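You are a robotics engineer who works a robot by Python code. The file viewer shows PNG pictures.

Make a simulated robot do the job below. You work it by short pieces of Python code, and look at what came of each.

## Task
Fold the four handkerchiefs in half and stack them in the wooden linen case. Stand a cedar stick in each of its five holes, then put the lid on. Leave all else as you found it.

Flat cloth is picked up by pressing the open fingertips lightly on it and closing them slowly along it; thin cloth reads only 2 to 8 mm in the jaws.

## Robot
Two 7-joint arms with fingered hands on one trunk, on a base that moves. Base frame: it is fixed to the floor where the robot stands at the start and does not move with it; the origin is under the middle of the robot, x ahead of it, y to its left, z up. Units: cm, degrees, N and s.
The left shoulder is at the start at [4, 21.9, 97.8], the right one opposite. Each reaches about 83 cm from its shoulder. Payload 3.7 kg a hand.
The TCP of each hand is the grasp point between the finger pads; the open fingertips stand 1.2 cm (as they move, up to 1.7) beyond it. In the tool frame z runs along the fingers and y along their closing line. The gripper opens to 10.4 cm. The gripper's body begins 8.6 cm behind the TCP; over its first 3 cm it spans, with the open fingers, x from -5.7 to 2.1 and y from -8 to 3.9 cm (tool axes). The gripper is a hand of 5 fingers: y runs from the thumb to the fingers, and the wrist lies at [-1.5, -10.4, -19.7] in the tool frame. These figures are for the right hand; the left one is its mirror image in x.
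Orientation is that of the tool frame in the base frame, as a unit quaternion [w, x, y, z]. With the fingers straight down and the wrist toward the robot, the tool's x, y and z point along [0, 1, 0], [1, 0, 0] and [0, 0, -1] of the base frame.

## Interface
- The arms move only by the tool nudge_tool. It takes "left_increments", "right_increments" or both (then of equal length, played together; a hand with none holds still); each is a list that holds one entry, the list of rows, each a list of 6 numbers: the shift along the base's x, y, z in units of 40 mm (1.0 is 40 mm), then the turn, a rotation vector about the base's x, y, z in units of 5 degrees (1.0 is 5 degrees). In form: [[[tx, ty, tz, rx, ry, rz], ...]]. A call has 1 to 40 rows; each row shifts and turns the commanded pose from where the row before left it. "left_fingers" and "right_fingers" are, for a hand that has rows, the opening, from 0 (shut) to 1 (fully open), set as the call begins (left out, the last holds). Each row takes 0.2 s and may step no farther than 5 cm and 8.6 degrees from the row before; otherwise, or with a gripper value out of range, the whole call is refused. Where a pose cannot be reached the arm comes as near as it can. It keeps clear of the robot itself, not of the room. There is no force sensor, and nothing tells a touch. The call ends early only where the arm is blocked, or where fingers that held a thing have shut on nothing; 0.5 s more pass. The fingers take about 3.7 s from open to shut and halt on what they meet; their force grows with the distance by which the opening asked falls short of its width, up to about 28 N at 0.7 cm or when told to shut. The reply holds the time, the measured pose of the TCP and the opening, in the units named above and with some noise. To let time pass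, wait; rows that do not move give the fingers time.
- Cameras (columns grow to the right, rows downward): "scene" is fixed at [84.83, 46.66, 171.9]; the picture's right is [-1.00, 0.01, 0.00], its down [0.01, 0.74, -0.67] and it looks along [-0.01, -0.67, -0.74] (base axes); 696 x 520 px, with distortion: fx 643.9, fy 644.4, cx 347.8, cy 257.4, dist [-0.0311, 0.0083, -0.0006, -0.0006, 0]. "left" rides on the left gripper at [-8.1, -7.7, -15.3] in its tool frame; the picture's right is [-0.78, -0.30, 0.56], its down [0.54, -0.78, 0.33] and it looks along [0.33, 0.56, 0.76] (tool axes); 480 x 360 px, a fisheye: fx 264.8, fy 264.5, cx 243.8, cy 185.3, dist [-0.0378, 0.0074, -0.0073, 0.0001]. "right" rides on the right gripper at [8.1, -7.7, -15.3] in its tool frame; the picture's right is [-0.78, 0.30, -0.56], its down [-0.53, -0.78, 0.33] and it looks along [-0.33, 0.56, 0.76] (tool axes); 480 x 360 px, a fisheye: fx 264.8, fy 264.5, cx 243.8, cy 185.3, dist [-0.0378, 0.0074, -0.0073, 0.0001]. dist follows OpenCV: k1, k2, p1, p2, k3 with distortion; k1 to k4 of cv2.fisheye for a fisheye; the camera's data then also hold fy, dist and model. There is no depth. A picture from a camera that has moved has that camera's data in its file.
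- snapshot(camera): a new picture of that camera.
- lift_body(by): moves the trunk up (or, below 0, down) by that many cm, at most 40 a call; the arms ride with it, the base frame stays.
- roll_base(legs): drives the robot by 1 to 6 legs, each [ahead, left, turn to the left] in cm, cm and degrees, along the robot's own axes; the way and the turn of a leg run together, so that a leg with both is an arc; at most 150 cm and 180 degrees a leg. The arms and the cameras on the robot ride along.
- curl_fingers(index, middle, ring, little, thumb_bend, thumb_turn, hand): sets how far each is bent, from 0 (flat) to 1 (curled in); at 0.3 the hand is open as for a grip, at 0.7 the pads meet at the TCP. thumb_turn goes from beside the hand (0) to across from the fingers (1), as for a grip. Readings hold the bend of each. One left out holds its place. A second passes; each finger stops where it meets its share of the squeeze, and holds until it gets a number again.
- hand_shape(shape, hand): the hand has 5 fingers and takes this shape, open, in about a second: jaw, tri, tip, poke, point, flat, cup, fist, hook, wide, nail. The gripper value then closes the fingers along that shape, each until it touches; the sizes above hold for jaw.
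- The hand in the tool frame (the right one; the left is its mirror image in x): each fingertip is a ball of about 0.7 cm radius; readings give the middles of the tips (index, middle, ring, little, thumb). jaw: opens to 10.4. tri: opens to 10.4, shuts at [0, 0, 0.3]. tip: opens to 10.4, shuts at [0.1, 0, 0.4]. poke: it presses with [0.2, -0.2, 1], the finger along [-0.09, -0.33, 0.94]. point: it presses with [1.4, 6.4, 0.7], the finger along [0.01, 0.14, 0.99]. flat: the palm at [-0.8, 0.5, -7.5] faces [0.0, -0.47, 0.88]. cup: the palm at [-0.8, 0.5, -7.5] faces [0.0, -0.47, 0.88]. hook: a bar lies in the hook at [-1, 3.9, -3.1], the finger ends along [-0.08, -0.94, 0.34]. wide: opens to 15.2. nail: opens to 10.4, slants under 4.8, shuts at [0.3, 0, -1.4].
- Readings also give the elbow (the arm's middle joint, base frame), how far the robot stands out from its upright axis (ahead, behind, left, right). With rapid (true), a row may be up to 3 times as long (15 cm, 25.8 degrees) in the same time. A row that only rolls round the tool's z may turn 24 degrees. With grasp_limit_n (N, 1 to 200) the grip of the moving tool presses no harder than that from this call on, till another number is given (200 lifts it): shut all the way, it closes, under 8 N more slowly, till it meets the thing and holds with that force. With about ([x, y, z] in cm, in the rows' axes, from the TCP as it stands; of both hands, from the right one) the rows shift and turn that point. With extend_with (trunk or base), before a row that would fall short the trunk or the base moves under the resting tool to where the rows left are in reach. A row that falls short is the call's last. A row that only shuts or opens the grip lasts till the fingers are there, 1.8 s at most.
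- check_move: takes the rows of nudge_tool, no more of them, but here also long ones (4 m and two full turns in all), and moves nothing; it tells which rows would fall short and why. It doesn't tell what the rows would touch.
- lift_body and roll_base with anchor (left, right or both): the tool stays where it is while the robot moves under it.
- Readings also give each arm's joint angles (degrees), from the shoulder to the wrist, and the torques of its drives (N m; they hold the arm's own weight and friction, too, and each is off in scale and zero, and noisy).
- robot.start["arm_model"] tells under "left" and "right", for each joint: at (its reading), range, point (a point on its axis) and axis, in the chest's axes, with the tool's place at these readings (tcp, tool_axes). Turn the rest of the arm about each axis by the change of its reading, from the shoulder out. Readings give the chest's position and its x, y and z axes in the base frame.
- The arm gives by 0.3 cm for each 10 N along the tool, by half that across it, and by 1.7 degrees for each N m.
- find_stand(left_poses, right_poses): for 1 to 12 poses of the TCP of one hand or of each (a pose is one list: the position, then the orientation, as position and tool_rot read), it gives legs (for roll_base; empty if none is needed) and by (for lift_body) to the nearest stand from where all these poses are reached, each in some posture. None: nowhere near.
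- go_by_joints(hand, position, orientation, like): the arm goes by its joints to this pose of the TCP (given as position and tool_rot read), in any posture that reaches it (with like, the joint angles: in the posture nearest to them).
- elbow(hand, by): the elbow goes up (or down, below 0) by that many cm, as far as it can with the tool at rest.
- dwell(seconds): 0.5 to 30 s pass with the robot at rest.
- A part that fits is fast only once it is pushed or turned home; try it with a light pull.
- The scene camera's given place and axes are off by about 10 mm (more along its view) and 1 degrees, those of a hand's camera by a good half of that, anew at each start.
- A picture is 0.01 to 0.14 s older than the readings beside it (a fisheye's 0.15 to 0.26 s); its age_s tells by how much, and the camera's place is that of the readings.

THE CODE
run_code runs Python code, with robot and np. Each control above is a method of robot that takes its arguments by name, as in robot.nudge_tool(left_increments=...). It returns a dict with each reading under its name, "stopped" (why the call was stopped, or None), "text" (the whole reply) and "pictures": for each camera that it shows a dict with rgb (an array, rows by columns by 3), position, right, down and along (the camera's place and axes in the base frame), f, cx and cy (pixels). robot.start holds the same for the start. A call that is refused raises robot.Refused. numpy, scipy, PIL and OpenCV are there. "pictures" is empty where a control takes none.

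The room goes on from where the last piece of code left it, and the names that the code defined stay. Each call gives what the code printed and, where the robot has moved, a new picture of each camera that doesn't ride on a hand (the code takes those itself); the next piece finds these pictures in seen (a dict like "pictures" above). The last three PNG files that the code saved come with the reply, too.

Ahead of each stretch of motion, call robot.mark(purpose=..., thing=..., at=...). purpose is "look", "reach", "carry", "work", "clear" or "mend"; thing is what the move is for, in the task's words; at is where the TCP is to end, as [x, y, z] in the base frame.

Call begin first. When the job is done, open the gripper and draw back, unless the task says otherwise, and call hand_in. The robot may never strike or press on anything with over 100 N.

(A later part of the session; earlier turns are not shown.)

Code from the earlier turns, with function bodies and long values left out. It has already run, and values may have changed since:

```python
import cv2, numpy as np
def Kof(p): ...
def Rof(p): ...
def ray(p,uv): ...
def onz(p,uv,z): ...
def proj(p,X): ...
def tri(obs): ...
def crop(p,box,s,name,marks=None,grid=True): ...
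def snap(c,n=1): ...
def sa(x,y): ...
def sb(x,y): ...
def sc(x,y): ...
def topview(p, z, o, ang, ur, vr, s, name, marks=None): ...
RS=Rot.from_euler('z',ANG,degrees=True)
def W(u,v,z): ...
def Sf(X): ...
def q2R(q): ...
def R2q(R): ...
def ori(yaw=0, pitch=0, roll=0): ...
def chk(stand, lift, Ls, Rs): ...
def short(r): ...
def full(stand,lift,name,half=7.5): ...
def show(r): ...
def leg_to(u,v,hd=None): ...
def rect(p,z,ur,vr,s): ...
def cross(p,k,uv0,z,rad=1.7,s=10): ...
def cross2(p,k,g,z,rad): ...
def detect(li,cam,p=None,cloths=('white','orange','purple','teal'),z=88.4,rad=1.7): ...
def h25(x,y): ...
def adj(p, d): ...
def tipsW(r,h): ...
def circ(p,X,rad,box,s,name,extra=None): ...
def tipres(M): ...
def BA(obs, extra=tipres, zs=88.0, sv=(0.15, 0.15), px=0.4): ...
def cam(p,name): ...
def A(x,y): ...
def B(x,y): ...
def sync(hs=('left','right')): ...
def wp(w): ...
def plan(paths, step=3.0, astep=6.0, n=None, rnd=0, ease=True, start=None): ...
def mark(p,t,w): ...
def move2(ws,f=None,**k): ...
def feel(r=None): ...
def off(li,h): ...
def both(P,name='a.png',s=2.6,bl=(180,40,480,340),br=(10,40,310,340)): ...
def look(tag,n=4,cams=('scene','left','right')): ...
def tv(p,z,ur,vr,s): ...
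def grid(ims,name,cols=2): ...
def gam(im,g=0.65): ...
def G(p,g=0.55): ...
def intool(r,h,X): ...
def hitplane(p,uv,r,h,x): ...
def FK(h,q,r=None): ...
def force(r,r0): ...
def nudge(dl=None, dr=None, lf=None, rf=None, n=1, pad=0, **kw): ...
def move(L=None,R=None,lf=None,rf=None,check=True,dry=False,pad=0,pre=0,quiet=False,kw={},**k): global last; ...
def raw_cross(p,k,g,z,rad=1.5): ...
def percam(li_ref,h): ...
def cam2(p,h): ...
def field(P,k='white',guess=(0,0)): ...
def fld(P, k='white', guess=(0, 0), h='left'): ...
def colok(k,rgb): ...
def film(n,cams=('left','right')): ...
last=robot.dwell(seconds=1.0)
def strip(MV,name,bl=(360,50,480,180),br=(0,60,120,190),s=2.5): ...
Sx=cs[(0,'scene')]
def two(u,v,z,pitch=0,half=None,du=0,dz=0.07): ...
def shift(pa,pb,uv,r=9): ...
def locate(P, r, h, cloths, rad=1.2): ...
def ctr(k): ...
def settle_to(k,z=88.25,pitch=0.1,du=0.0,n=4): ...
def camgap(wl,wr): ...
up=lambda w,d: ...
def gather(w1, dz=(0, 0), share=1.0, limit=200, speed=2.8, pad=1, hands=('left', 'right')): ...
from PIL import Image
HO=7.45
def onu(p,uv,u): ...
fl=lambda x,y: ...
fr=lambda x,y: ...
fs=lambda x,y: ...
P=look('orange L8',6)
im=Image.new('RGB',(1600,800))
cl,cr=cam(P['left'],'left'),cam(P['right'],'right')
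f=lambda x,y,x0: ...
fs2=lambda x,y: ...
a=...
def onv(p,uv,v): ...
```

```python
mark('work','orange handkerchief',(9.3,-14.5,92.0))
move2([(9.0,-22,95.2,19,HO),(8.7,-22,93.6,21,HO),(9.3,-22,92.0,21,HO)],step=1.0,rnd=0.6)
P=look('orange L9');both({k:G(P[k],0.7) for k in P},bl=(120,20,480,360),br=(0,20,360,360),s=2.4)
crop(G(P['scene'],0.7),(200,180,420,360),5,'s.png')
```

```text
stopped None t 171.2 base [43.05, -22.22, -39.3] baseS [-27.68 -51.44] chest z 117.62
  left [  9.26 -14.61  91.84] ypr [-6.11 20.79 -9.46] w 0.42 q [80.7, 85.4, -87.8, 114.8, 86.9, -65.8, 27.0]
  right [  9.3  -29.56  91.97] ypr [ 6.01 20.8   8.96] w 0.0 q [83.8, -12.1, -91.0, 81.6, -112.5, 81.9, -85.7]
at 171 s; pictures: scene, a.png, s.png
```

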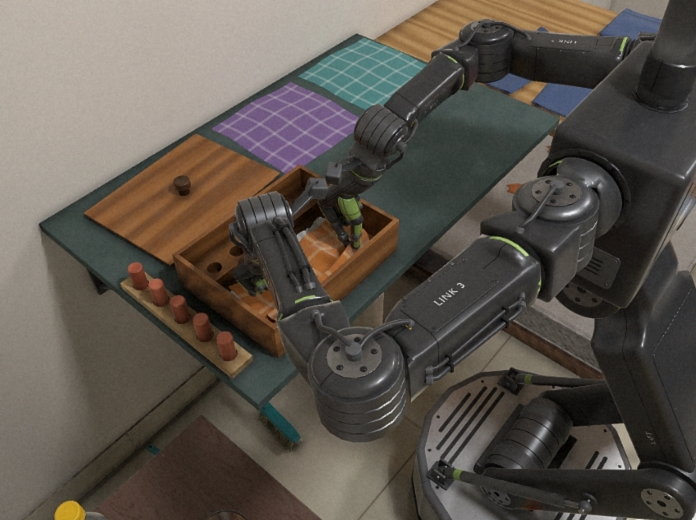

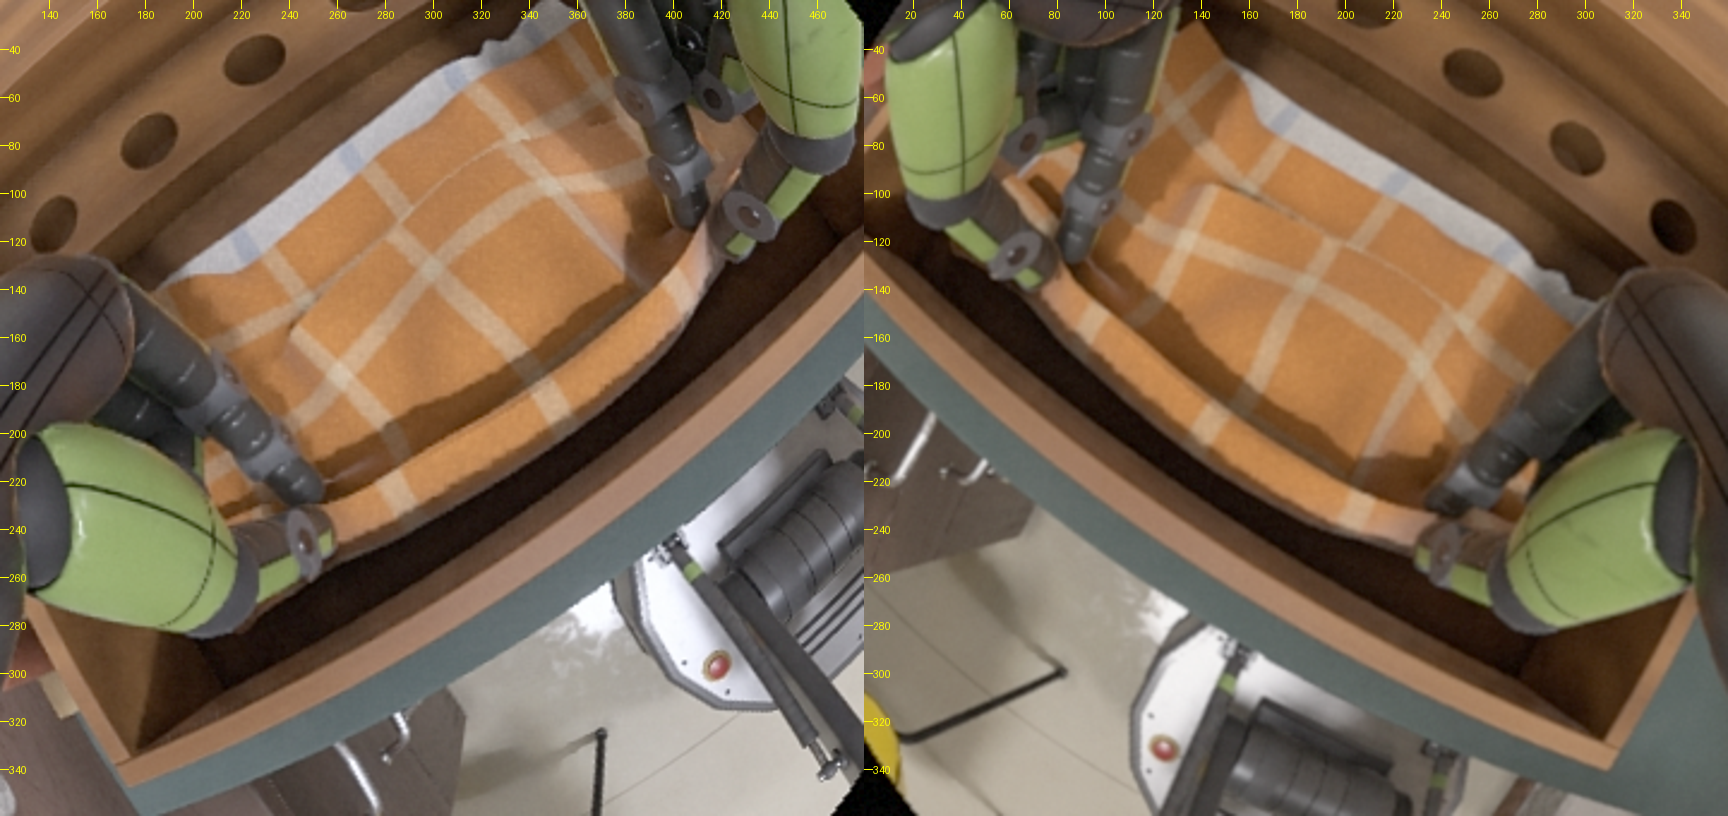

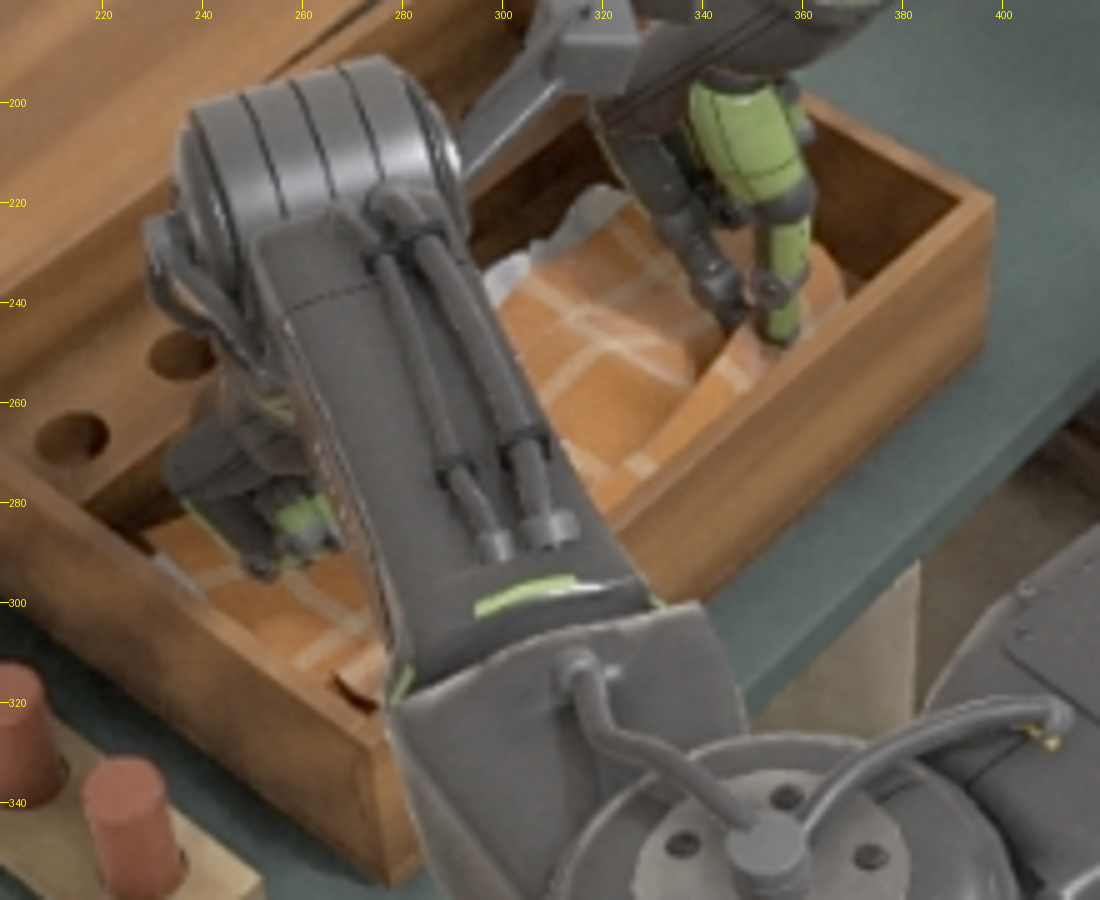

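```python
P=look('orange L10',8)
def enh(p,g=0.8,k=1.6):
    q=dict(p);a=p['rgb'].astype(np.float32);b=cv2.GaussianBlur(a,(0,0),6);q['rgb']=gam(np.clip(b+(a-b)*k,0,255),g);return q
crop(enh(P['left']),(160,10,440,290),4.6,'l.png'); crop(enh(P['right']),(40,10,320,290),4.6,'r.png')
```

```text
at 171 s; pictures: l.png, r.png
```

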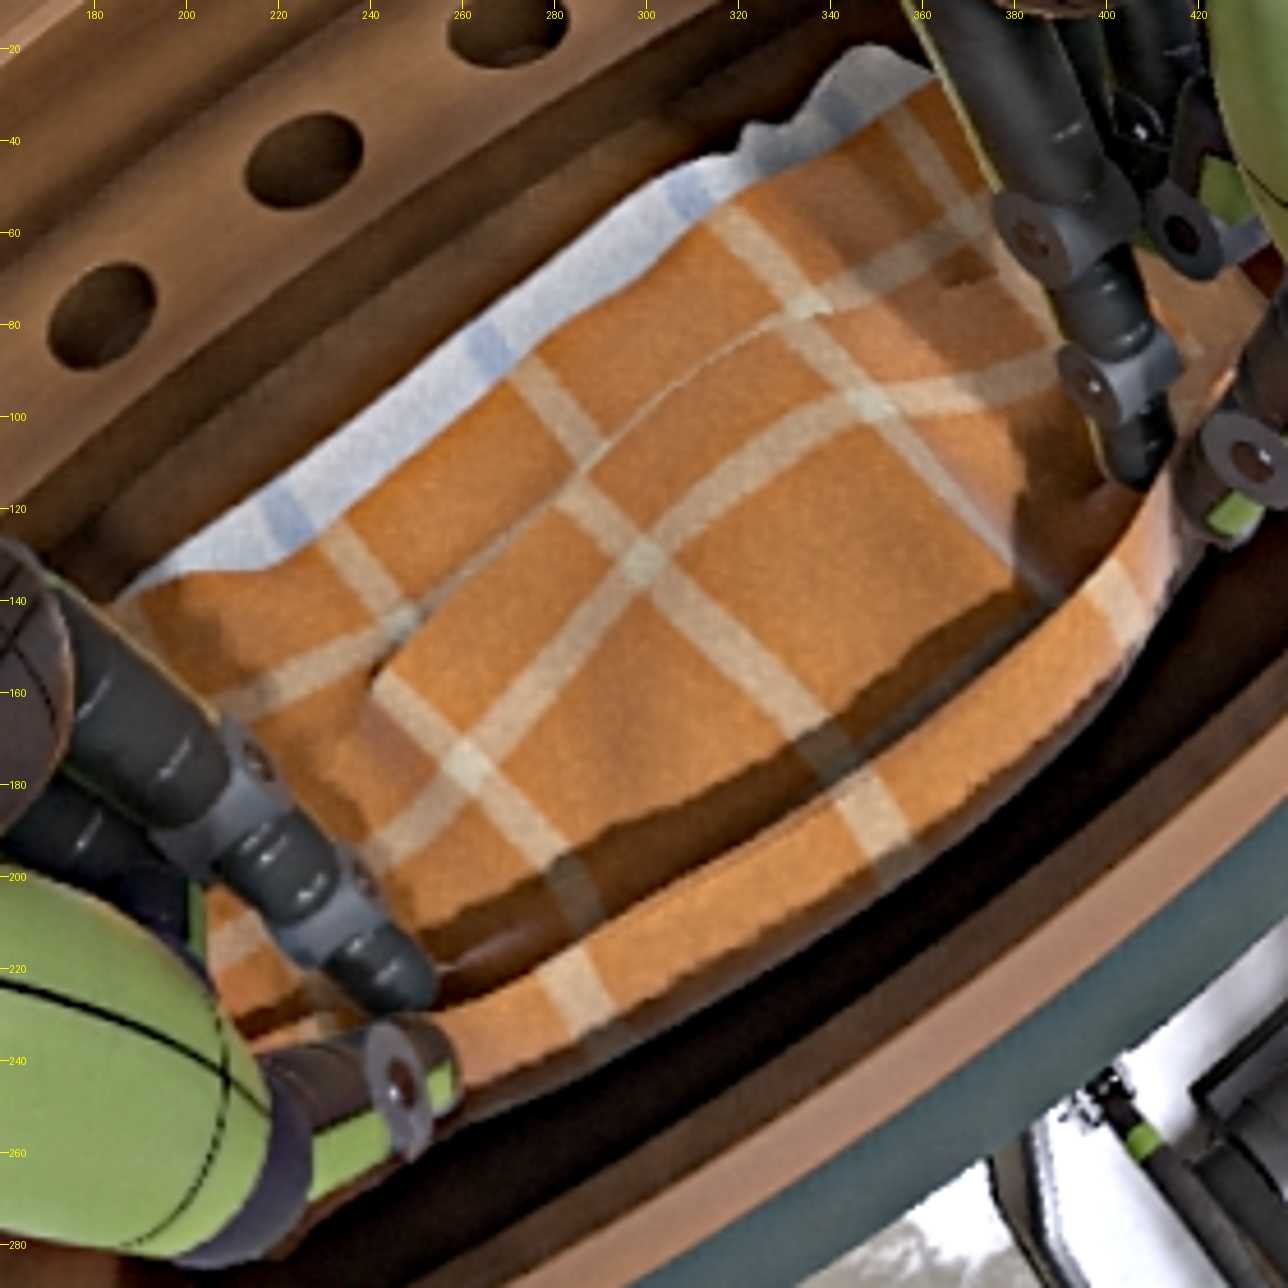

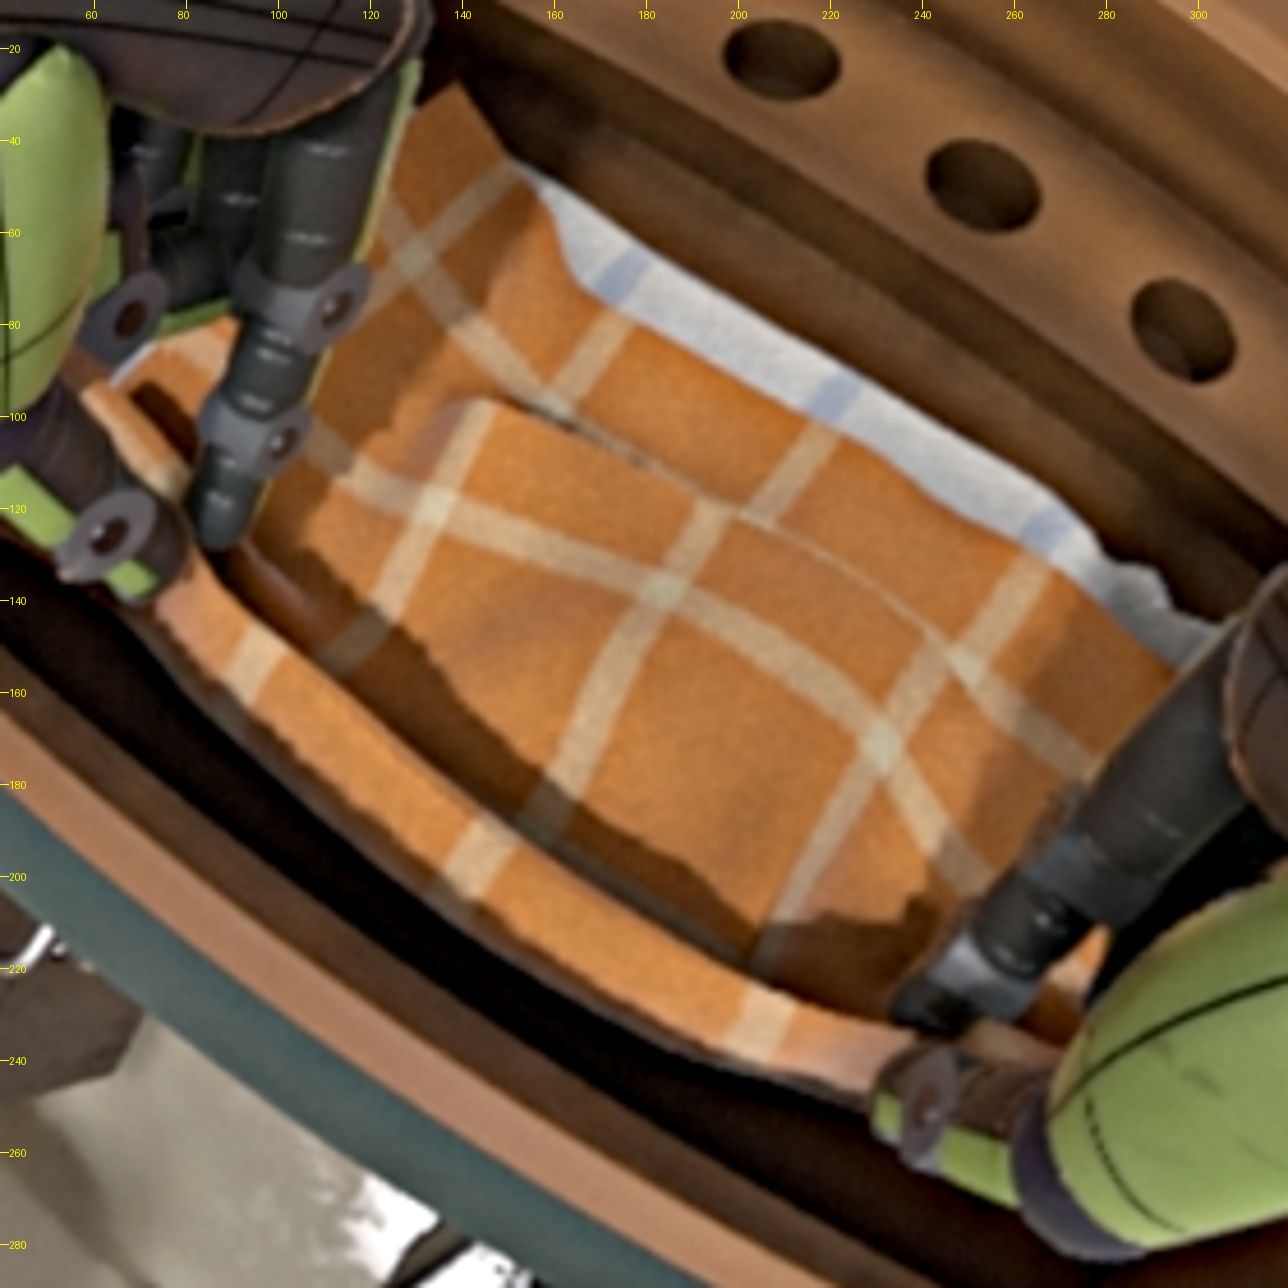

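```python
mark('mend','orange handkerchief',(11.3,-14.5,93.6))
move2([(10.5,-22,96,15,HO),(13.5,-22,100.2,6,HO),(19.0,-22,100.3,0,HO)],step=1.6,rnd=1)
move2([(19.0,-22,98.9,0,HO),(17.3,-22,97.6,3,HO),(14.2,-22,95.7,9,HO),(11.5,-22,93.6,15,HO)],step=1.2,rnd=0.8)
P=look('orange L11',6)
crop(enh(P['left']),(160,10,450,300),4.2,'l.png'); crop(enh(P['right']),(30,10,320,300),4.2,'r.png')
crop(G(P['scene'],0.7),(200,180,420,360),5,'s.png')
```

```text
stopped None t 174.1 base [43.05, -22.22, -39.3] baseS [-27.68 -51.44] chest z 117.16
  left [ 18.98 -14.63 100.18] ypr [-6.15 -0.01 -9.27] w 0.42 q [90.0, 82.5, -85.4, 109.7, 85.4, -56.7, 24.9]
  right [ 19.   -29.54 100.24] ypr [ 6.23 -0.37  9.02] w 0.0 q [94.4, -10.5, -90.2, 79.9, -122.8, 79.6, -88.2]
stopped None t 176.8 base [43.05, -22.22, -39.3] baseS [-27.68 -51.44] chest z 117.2
  left [ 11.47 -14.61  93.44] ypr [-5.96 15.03 -9.04] w 0.42 q [84.0, 85.7, -88.2, 114.9, 85.8, -63.1, 27.0]
  right [ 11.49 -29.56  93.58] ypr [ 5.98 14.56  9.01] w 0.0 q [87.0, -11.6, -91.4, 82.9, -115.7, 81.5, -84.6]
at 177 s; pictures: scene, l.png, r.png, s.png
```

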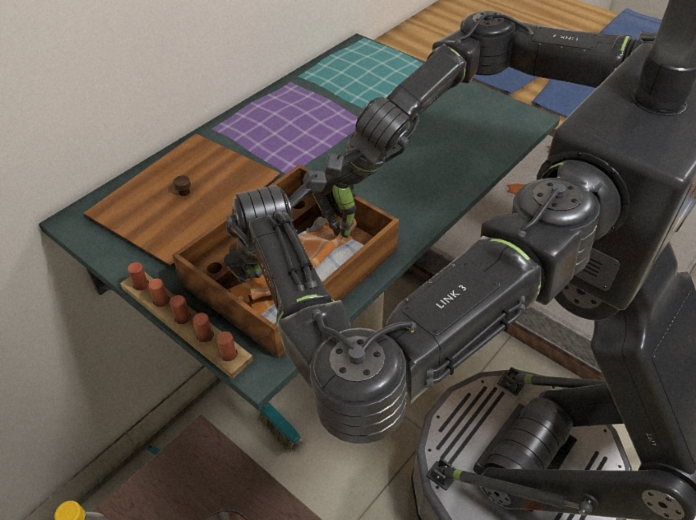

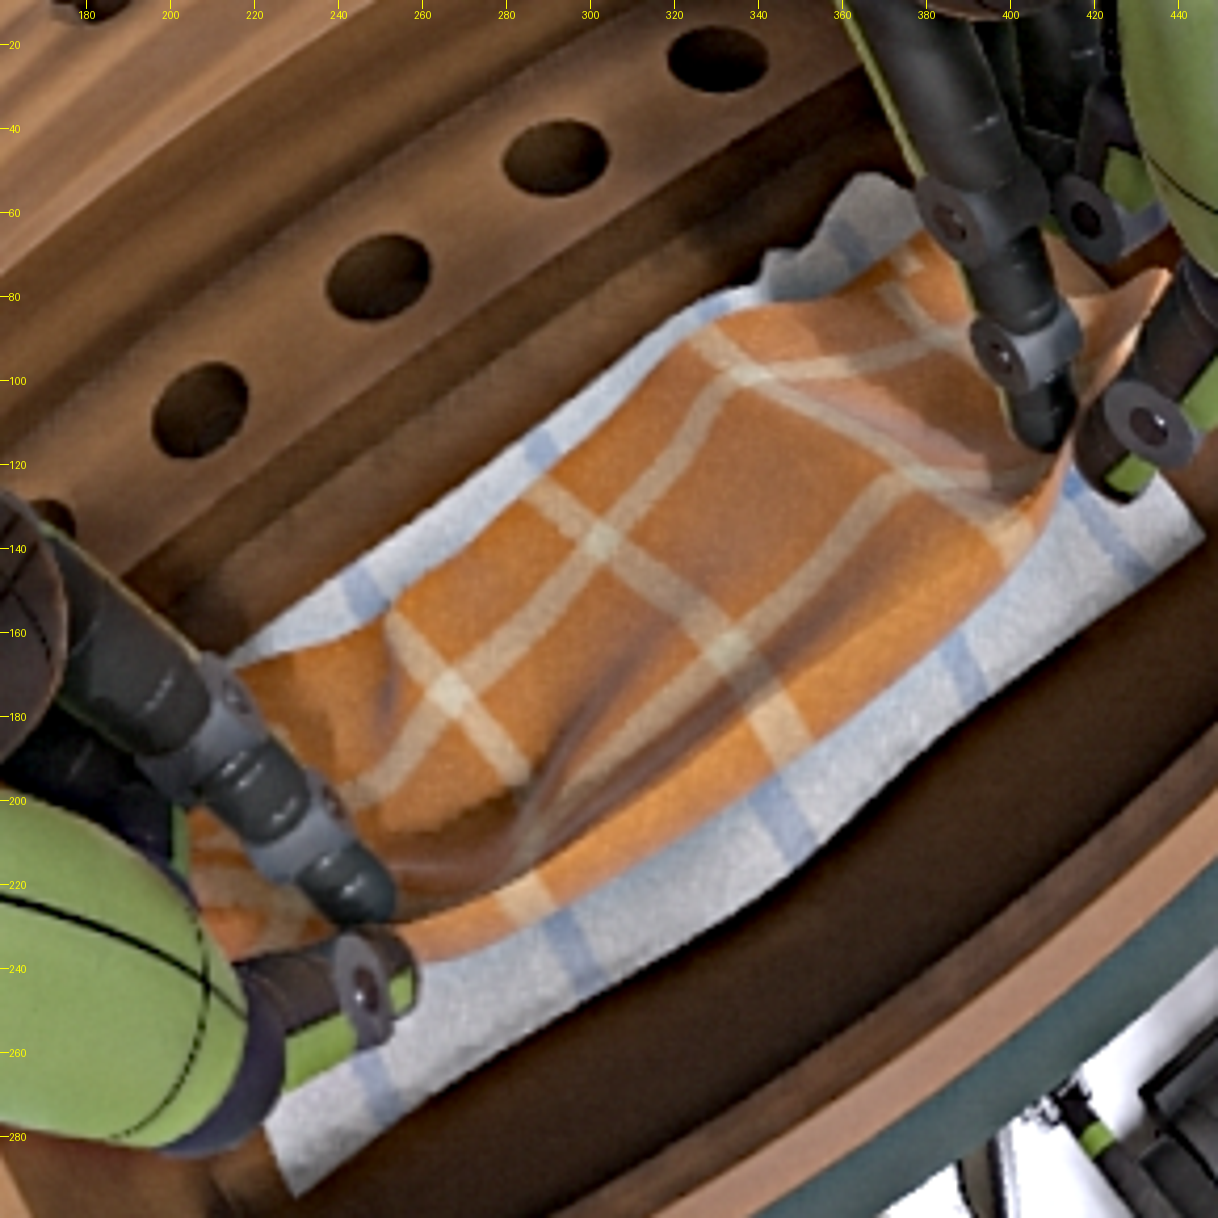

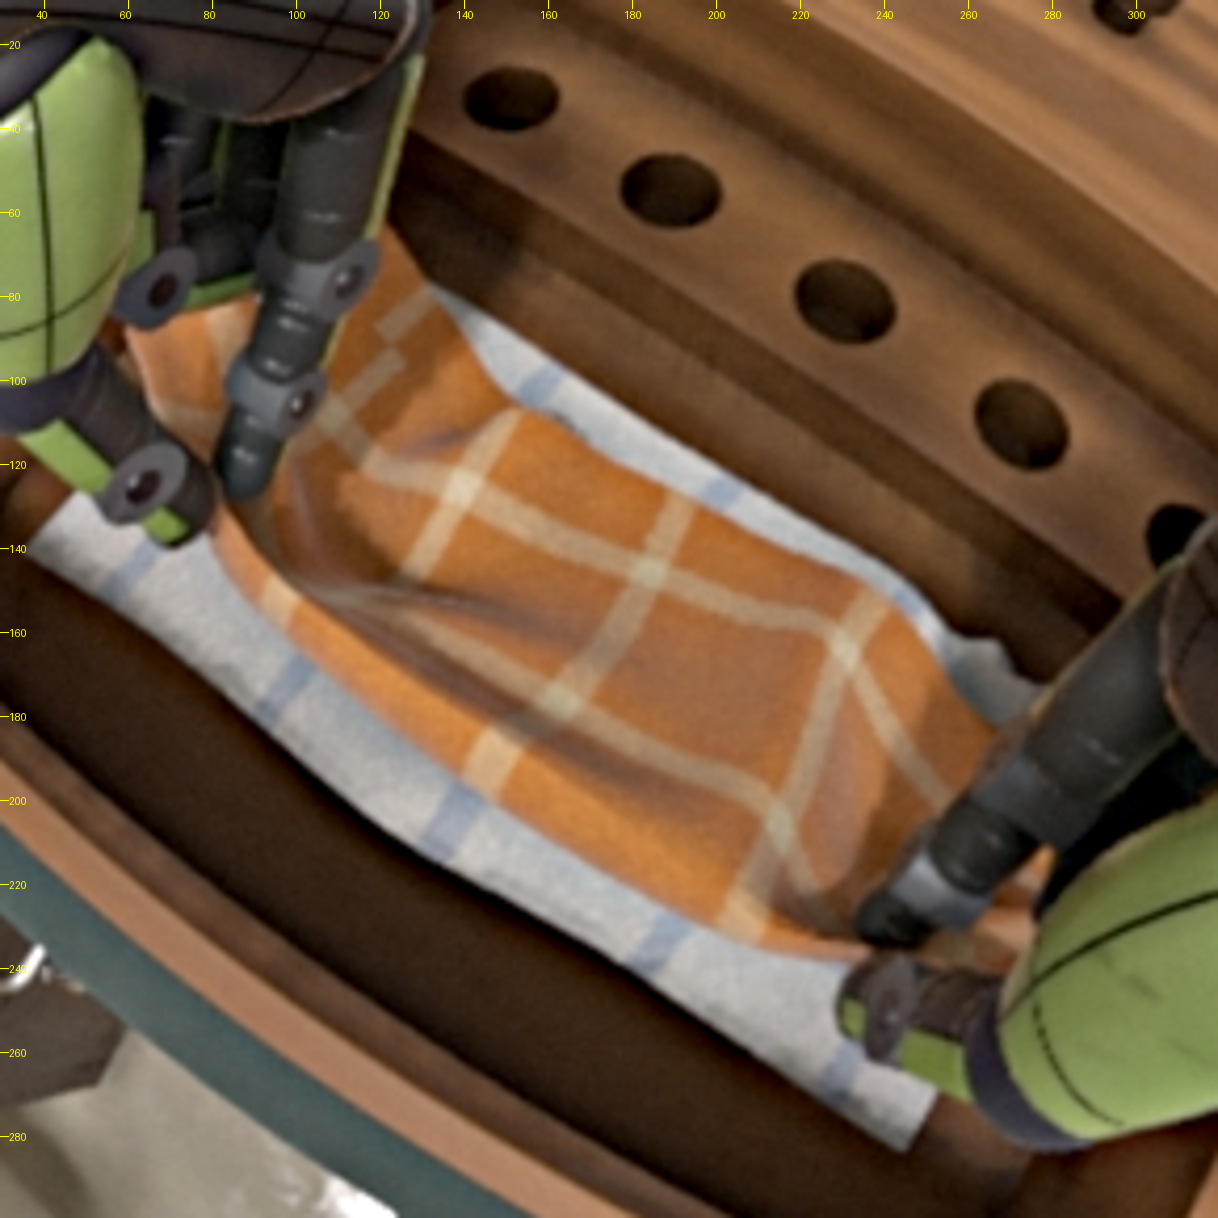

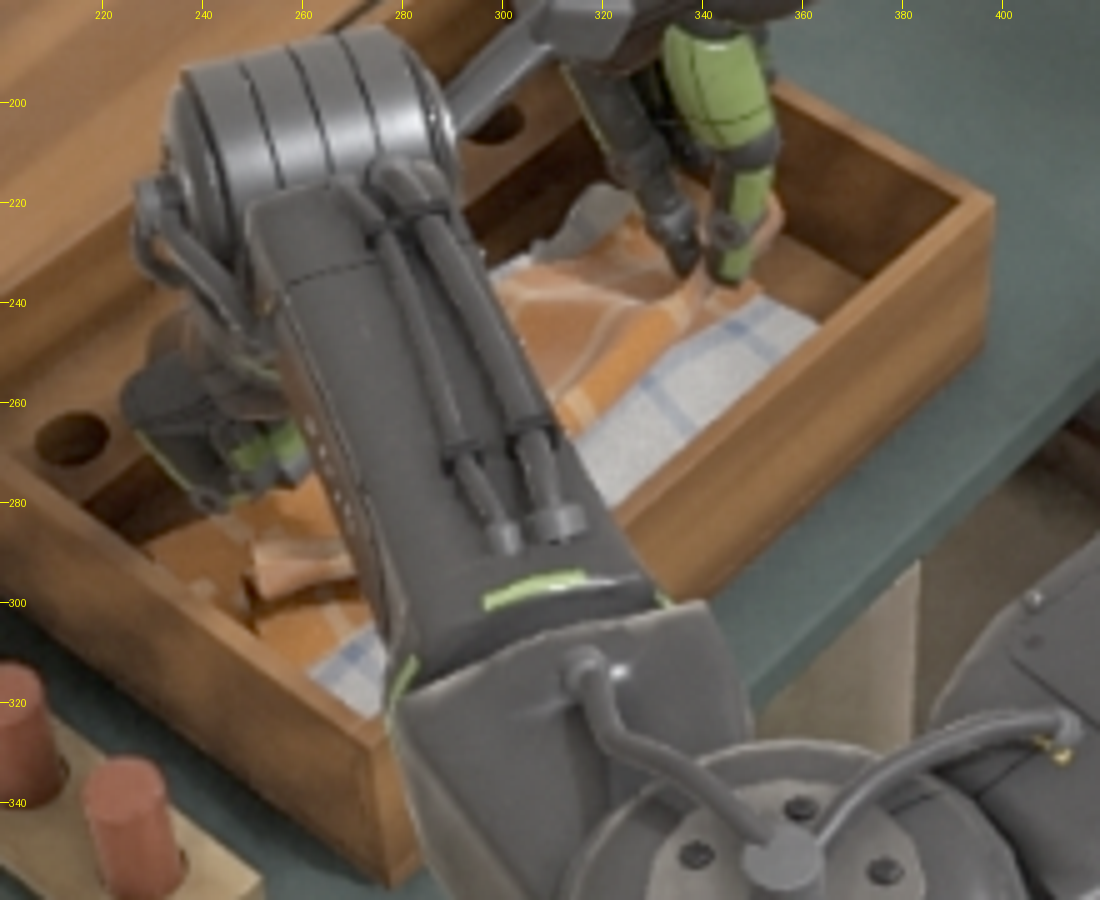

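```python
mark('work','orange handkerchief',(9.2,-14.5,91.4))
move2([(10.4,-22,92.4,18,HO),(9.2,-22,91.4,21,HO)],step=0.9,rnd=0.6)
P=look('orange L12',6)
crop(enh(P['left']),(160,10,450,300),4.2,'l.png'); crop(enh(P['right']),(30,10,320,300),4.2,'r.png')
crop(G(P['scene'],0.7),(200,180,420,360),5,'s.png')
```

```text
stopped None t 178.3 base [43.05, -22.22, -39.3] baseS [-27.68 -51.44] chest z 117.2
  left [  9.17 -14.63  91.25] ypr [-5.95 20.71 -9.21] w 0.42 q [81.8, 85.6, -89.5, 115.1, 86.4, -65.2, 27.4]
  right [  9.13 -29.56  91.41] ypr [ 6.13 20.57  9.13] w 0.0 q [84.0, -12.1, -91.6, 82.1, -112.5, 81.3, -85.0]
at 178 s; pictures: scene, l.png, r.png, s.png
```

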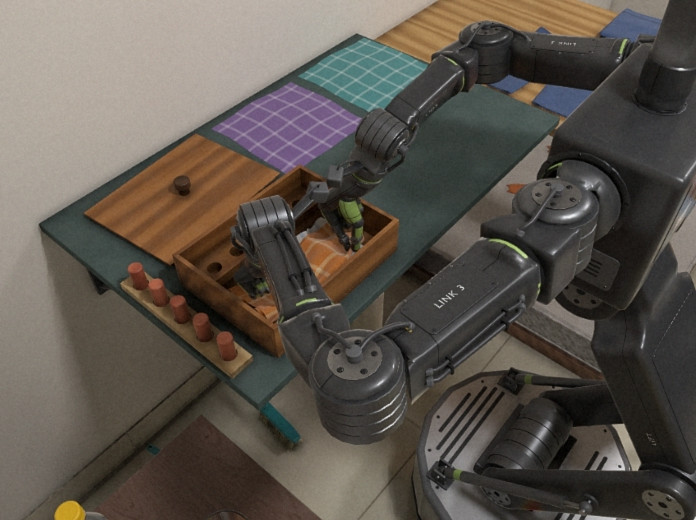

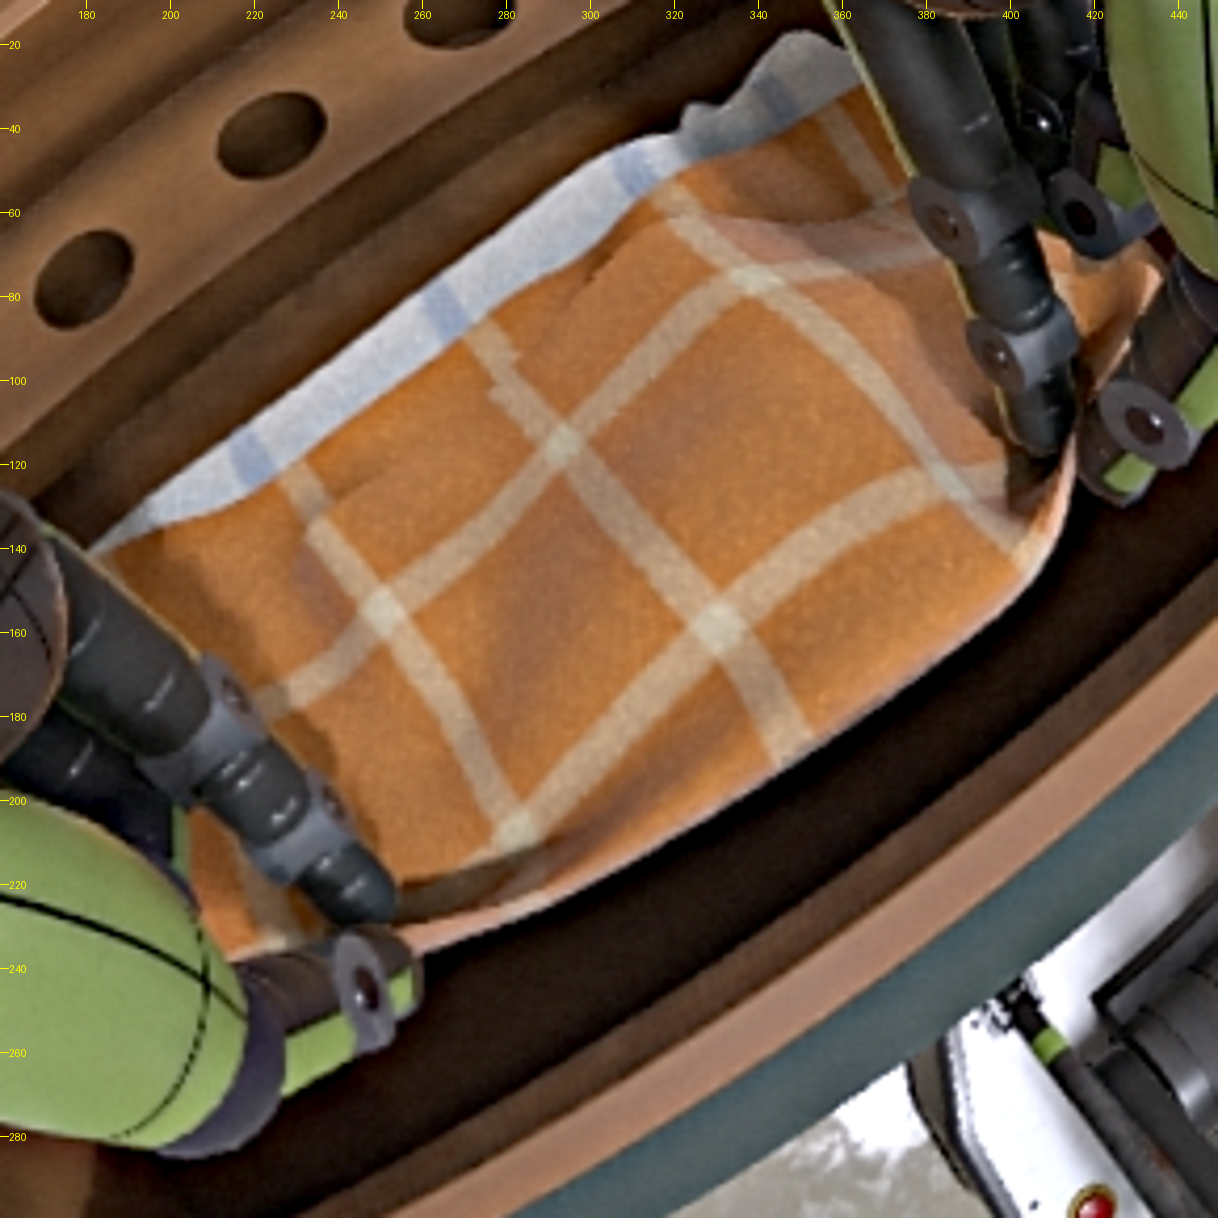

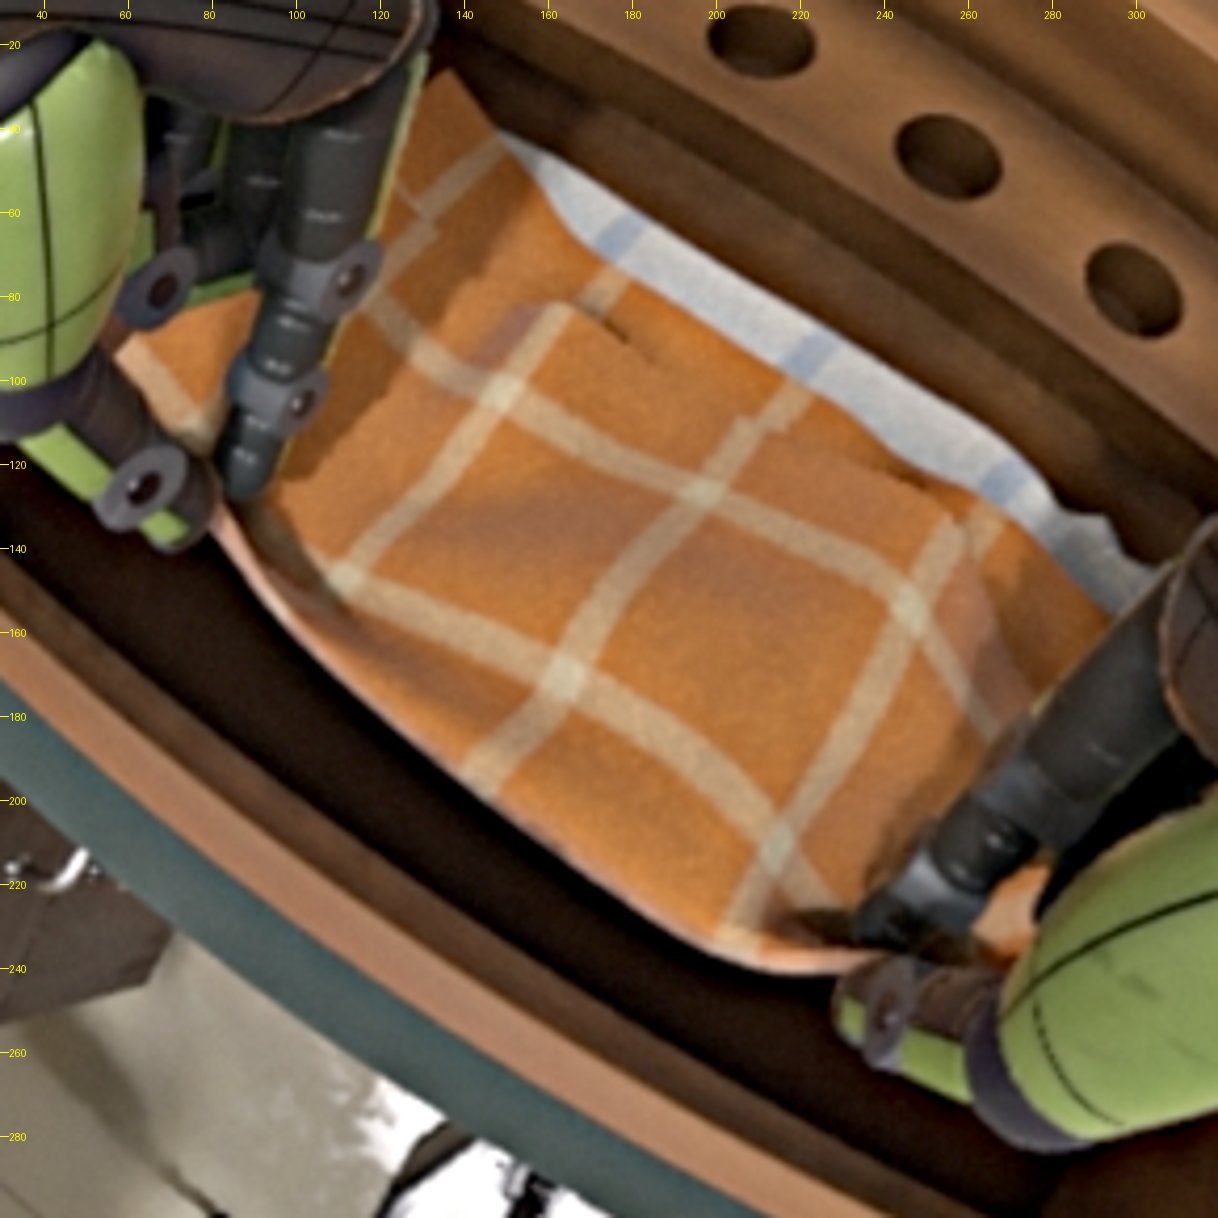

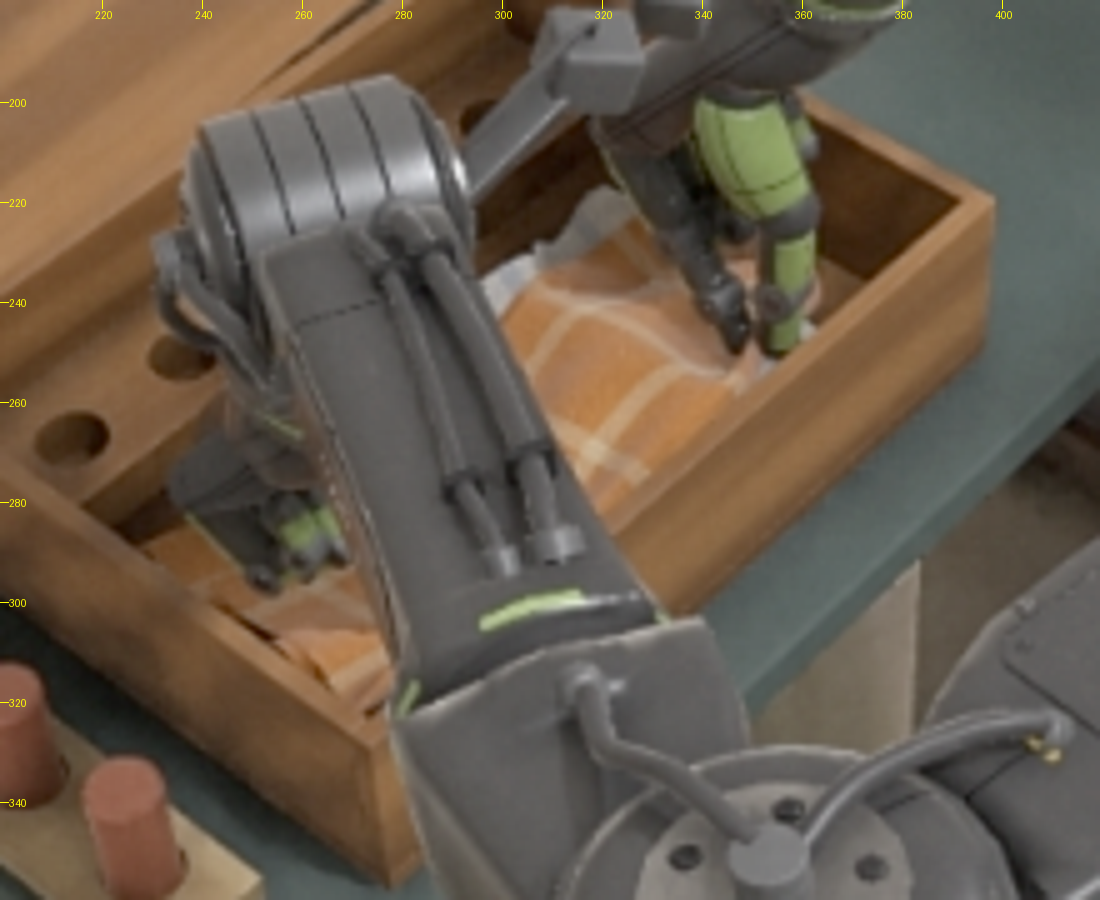

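```python
mark('clear','orange handkerchief',(12.5,-14.5,101))
move2([(9.9,-22,91.6,21,HO)],f=0.19,n=3,pad=1,ease=False,kw=dict(grasp_limit_n=200))
move2([(10.6,-22,94,20,HO),(13,-22,102,12,7.7)],step=2.2,rnd=1)
P=look('orange laid',6)
crop(enh(P['left']),(160,40,470,350),4,'l.png'); crop(enh(P['right']),(10,40,320,350),4,'r.png')
```

```text
stopped None t 179.5 base [43.05, -22.22, -39.3] baseS [-27.68 -51.44] chest z 117.2
  left [  9.91 -14.61  91.49] ypr [-5.95 20.61 -9.26] w 2.01 q [82.0, 84.4, -89.0, 113.7, 86.8, -65.8, 27.0]
  right [  9.89 -29.5   91.56] ypr [ 6.13 20.57  9.13] w 1.94 q [84.2, -12.1, -91.3, 80.6, -112.2, 80.9, -86.5]
stopped None t 181.2 base [43.05, -22.22, -39.3] baseS [-27.68 -51.44] chest z 117.14
  left [ 12.99 -14.4  101.92] ypr [-5.74 11.76 -9.18] w 1.94 q [90.8, 84.6, -79.3, 112.8, 91.9, -74.1, 25.9]
  right [ 13.   -29.78 102.  ] ypr [ 5.98 12.07  8.98] w 1.98 q [97.7, -11.1, -86.6, 81.6, -107.9, 84.6, -87.5]
at 181 s; pictures: scene, l.png, r.png
```

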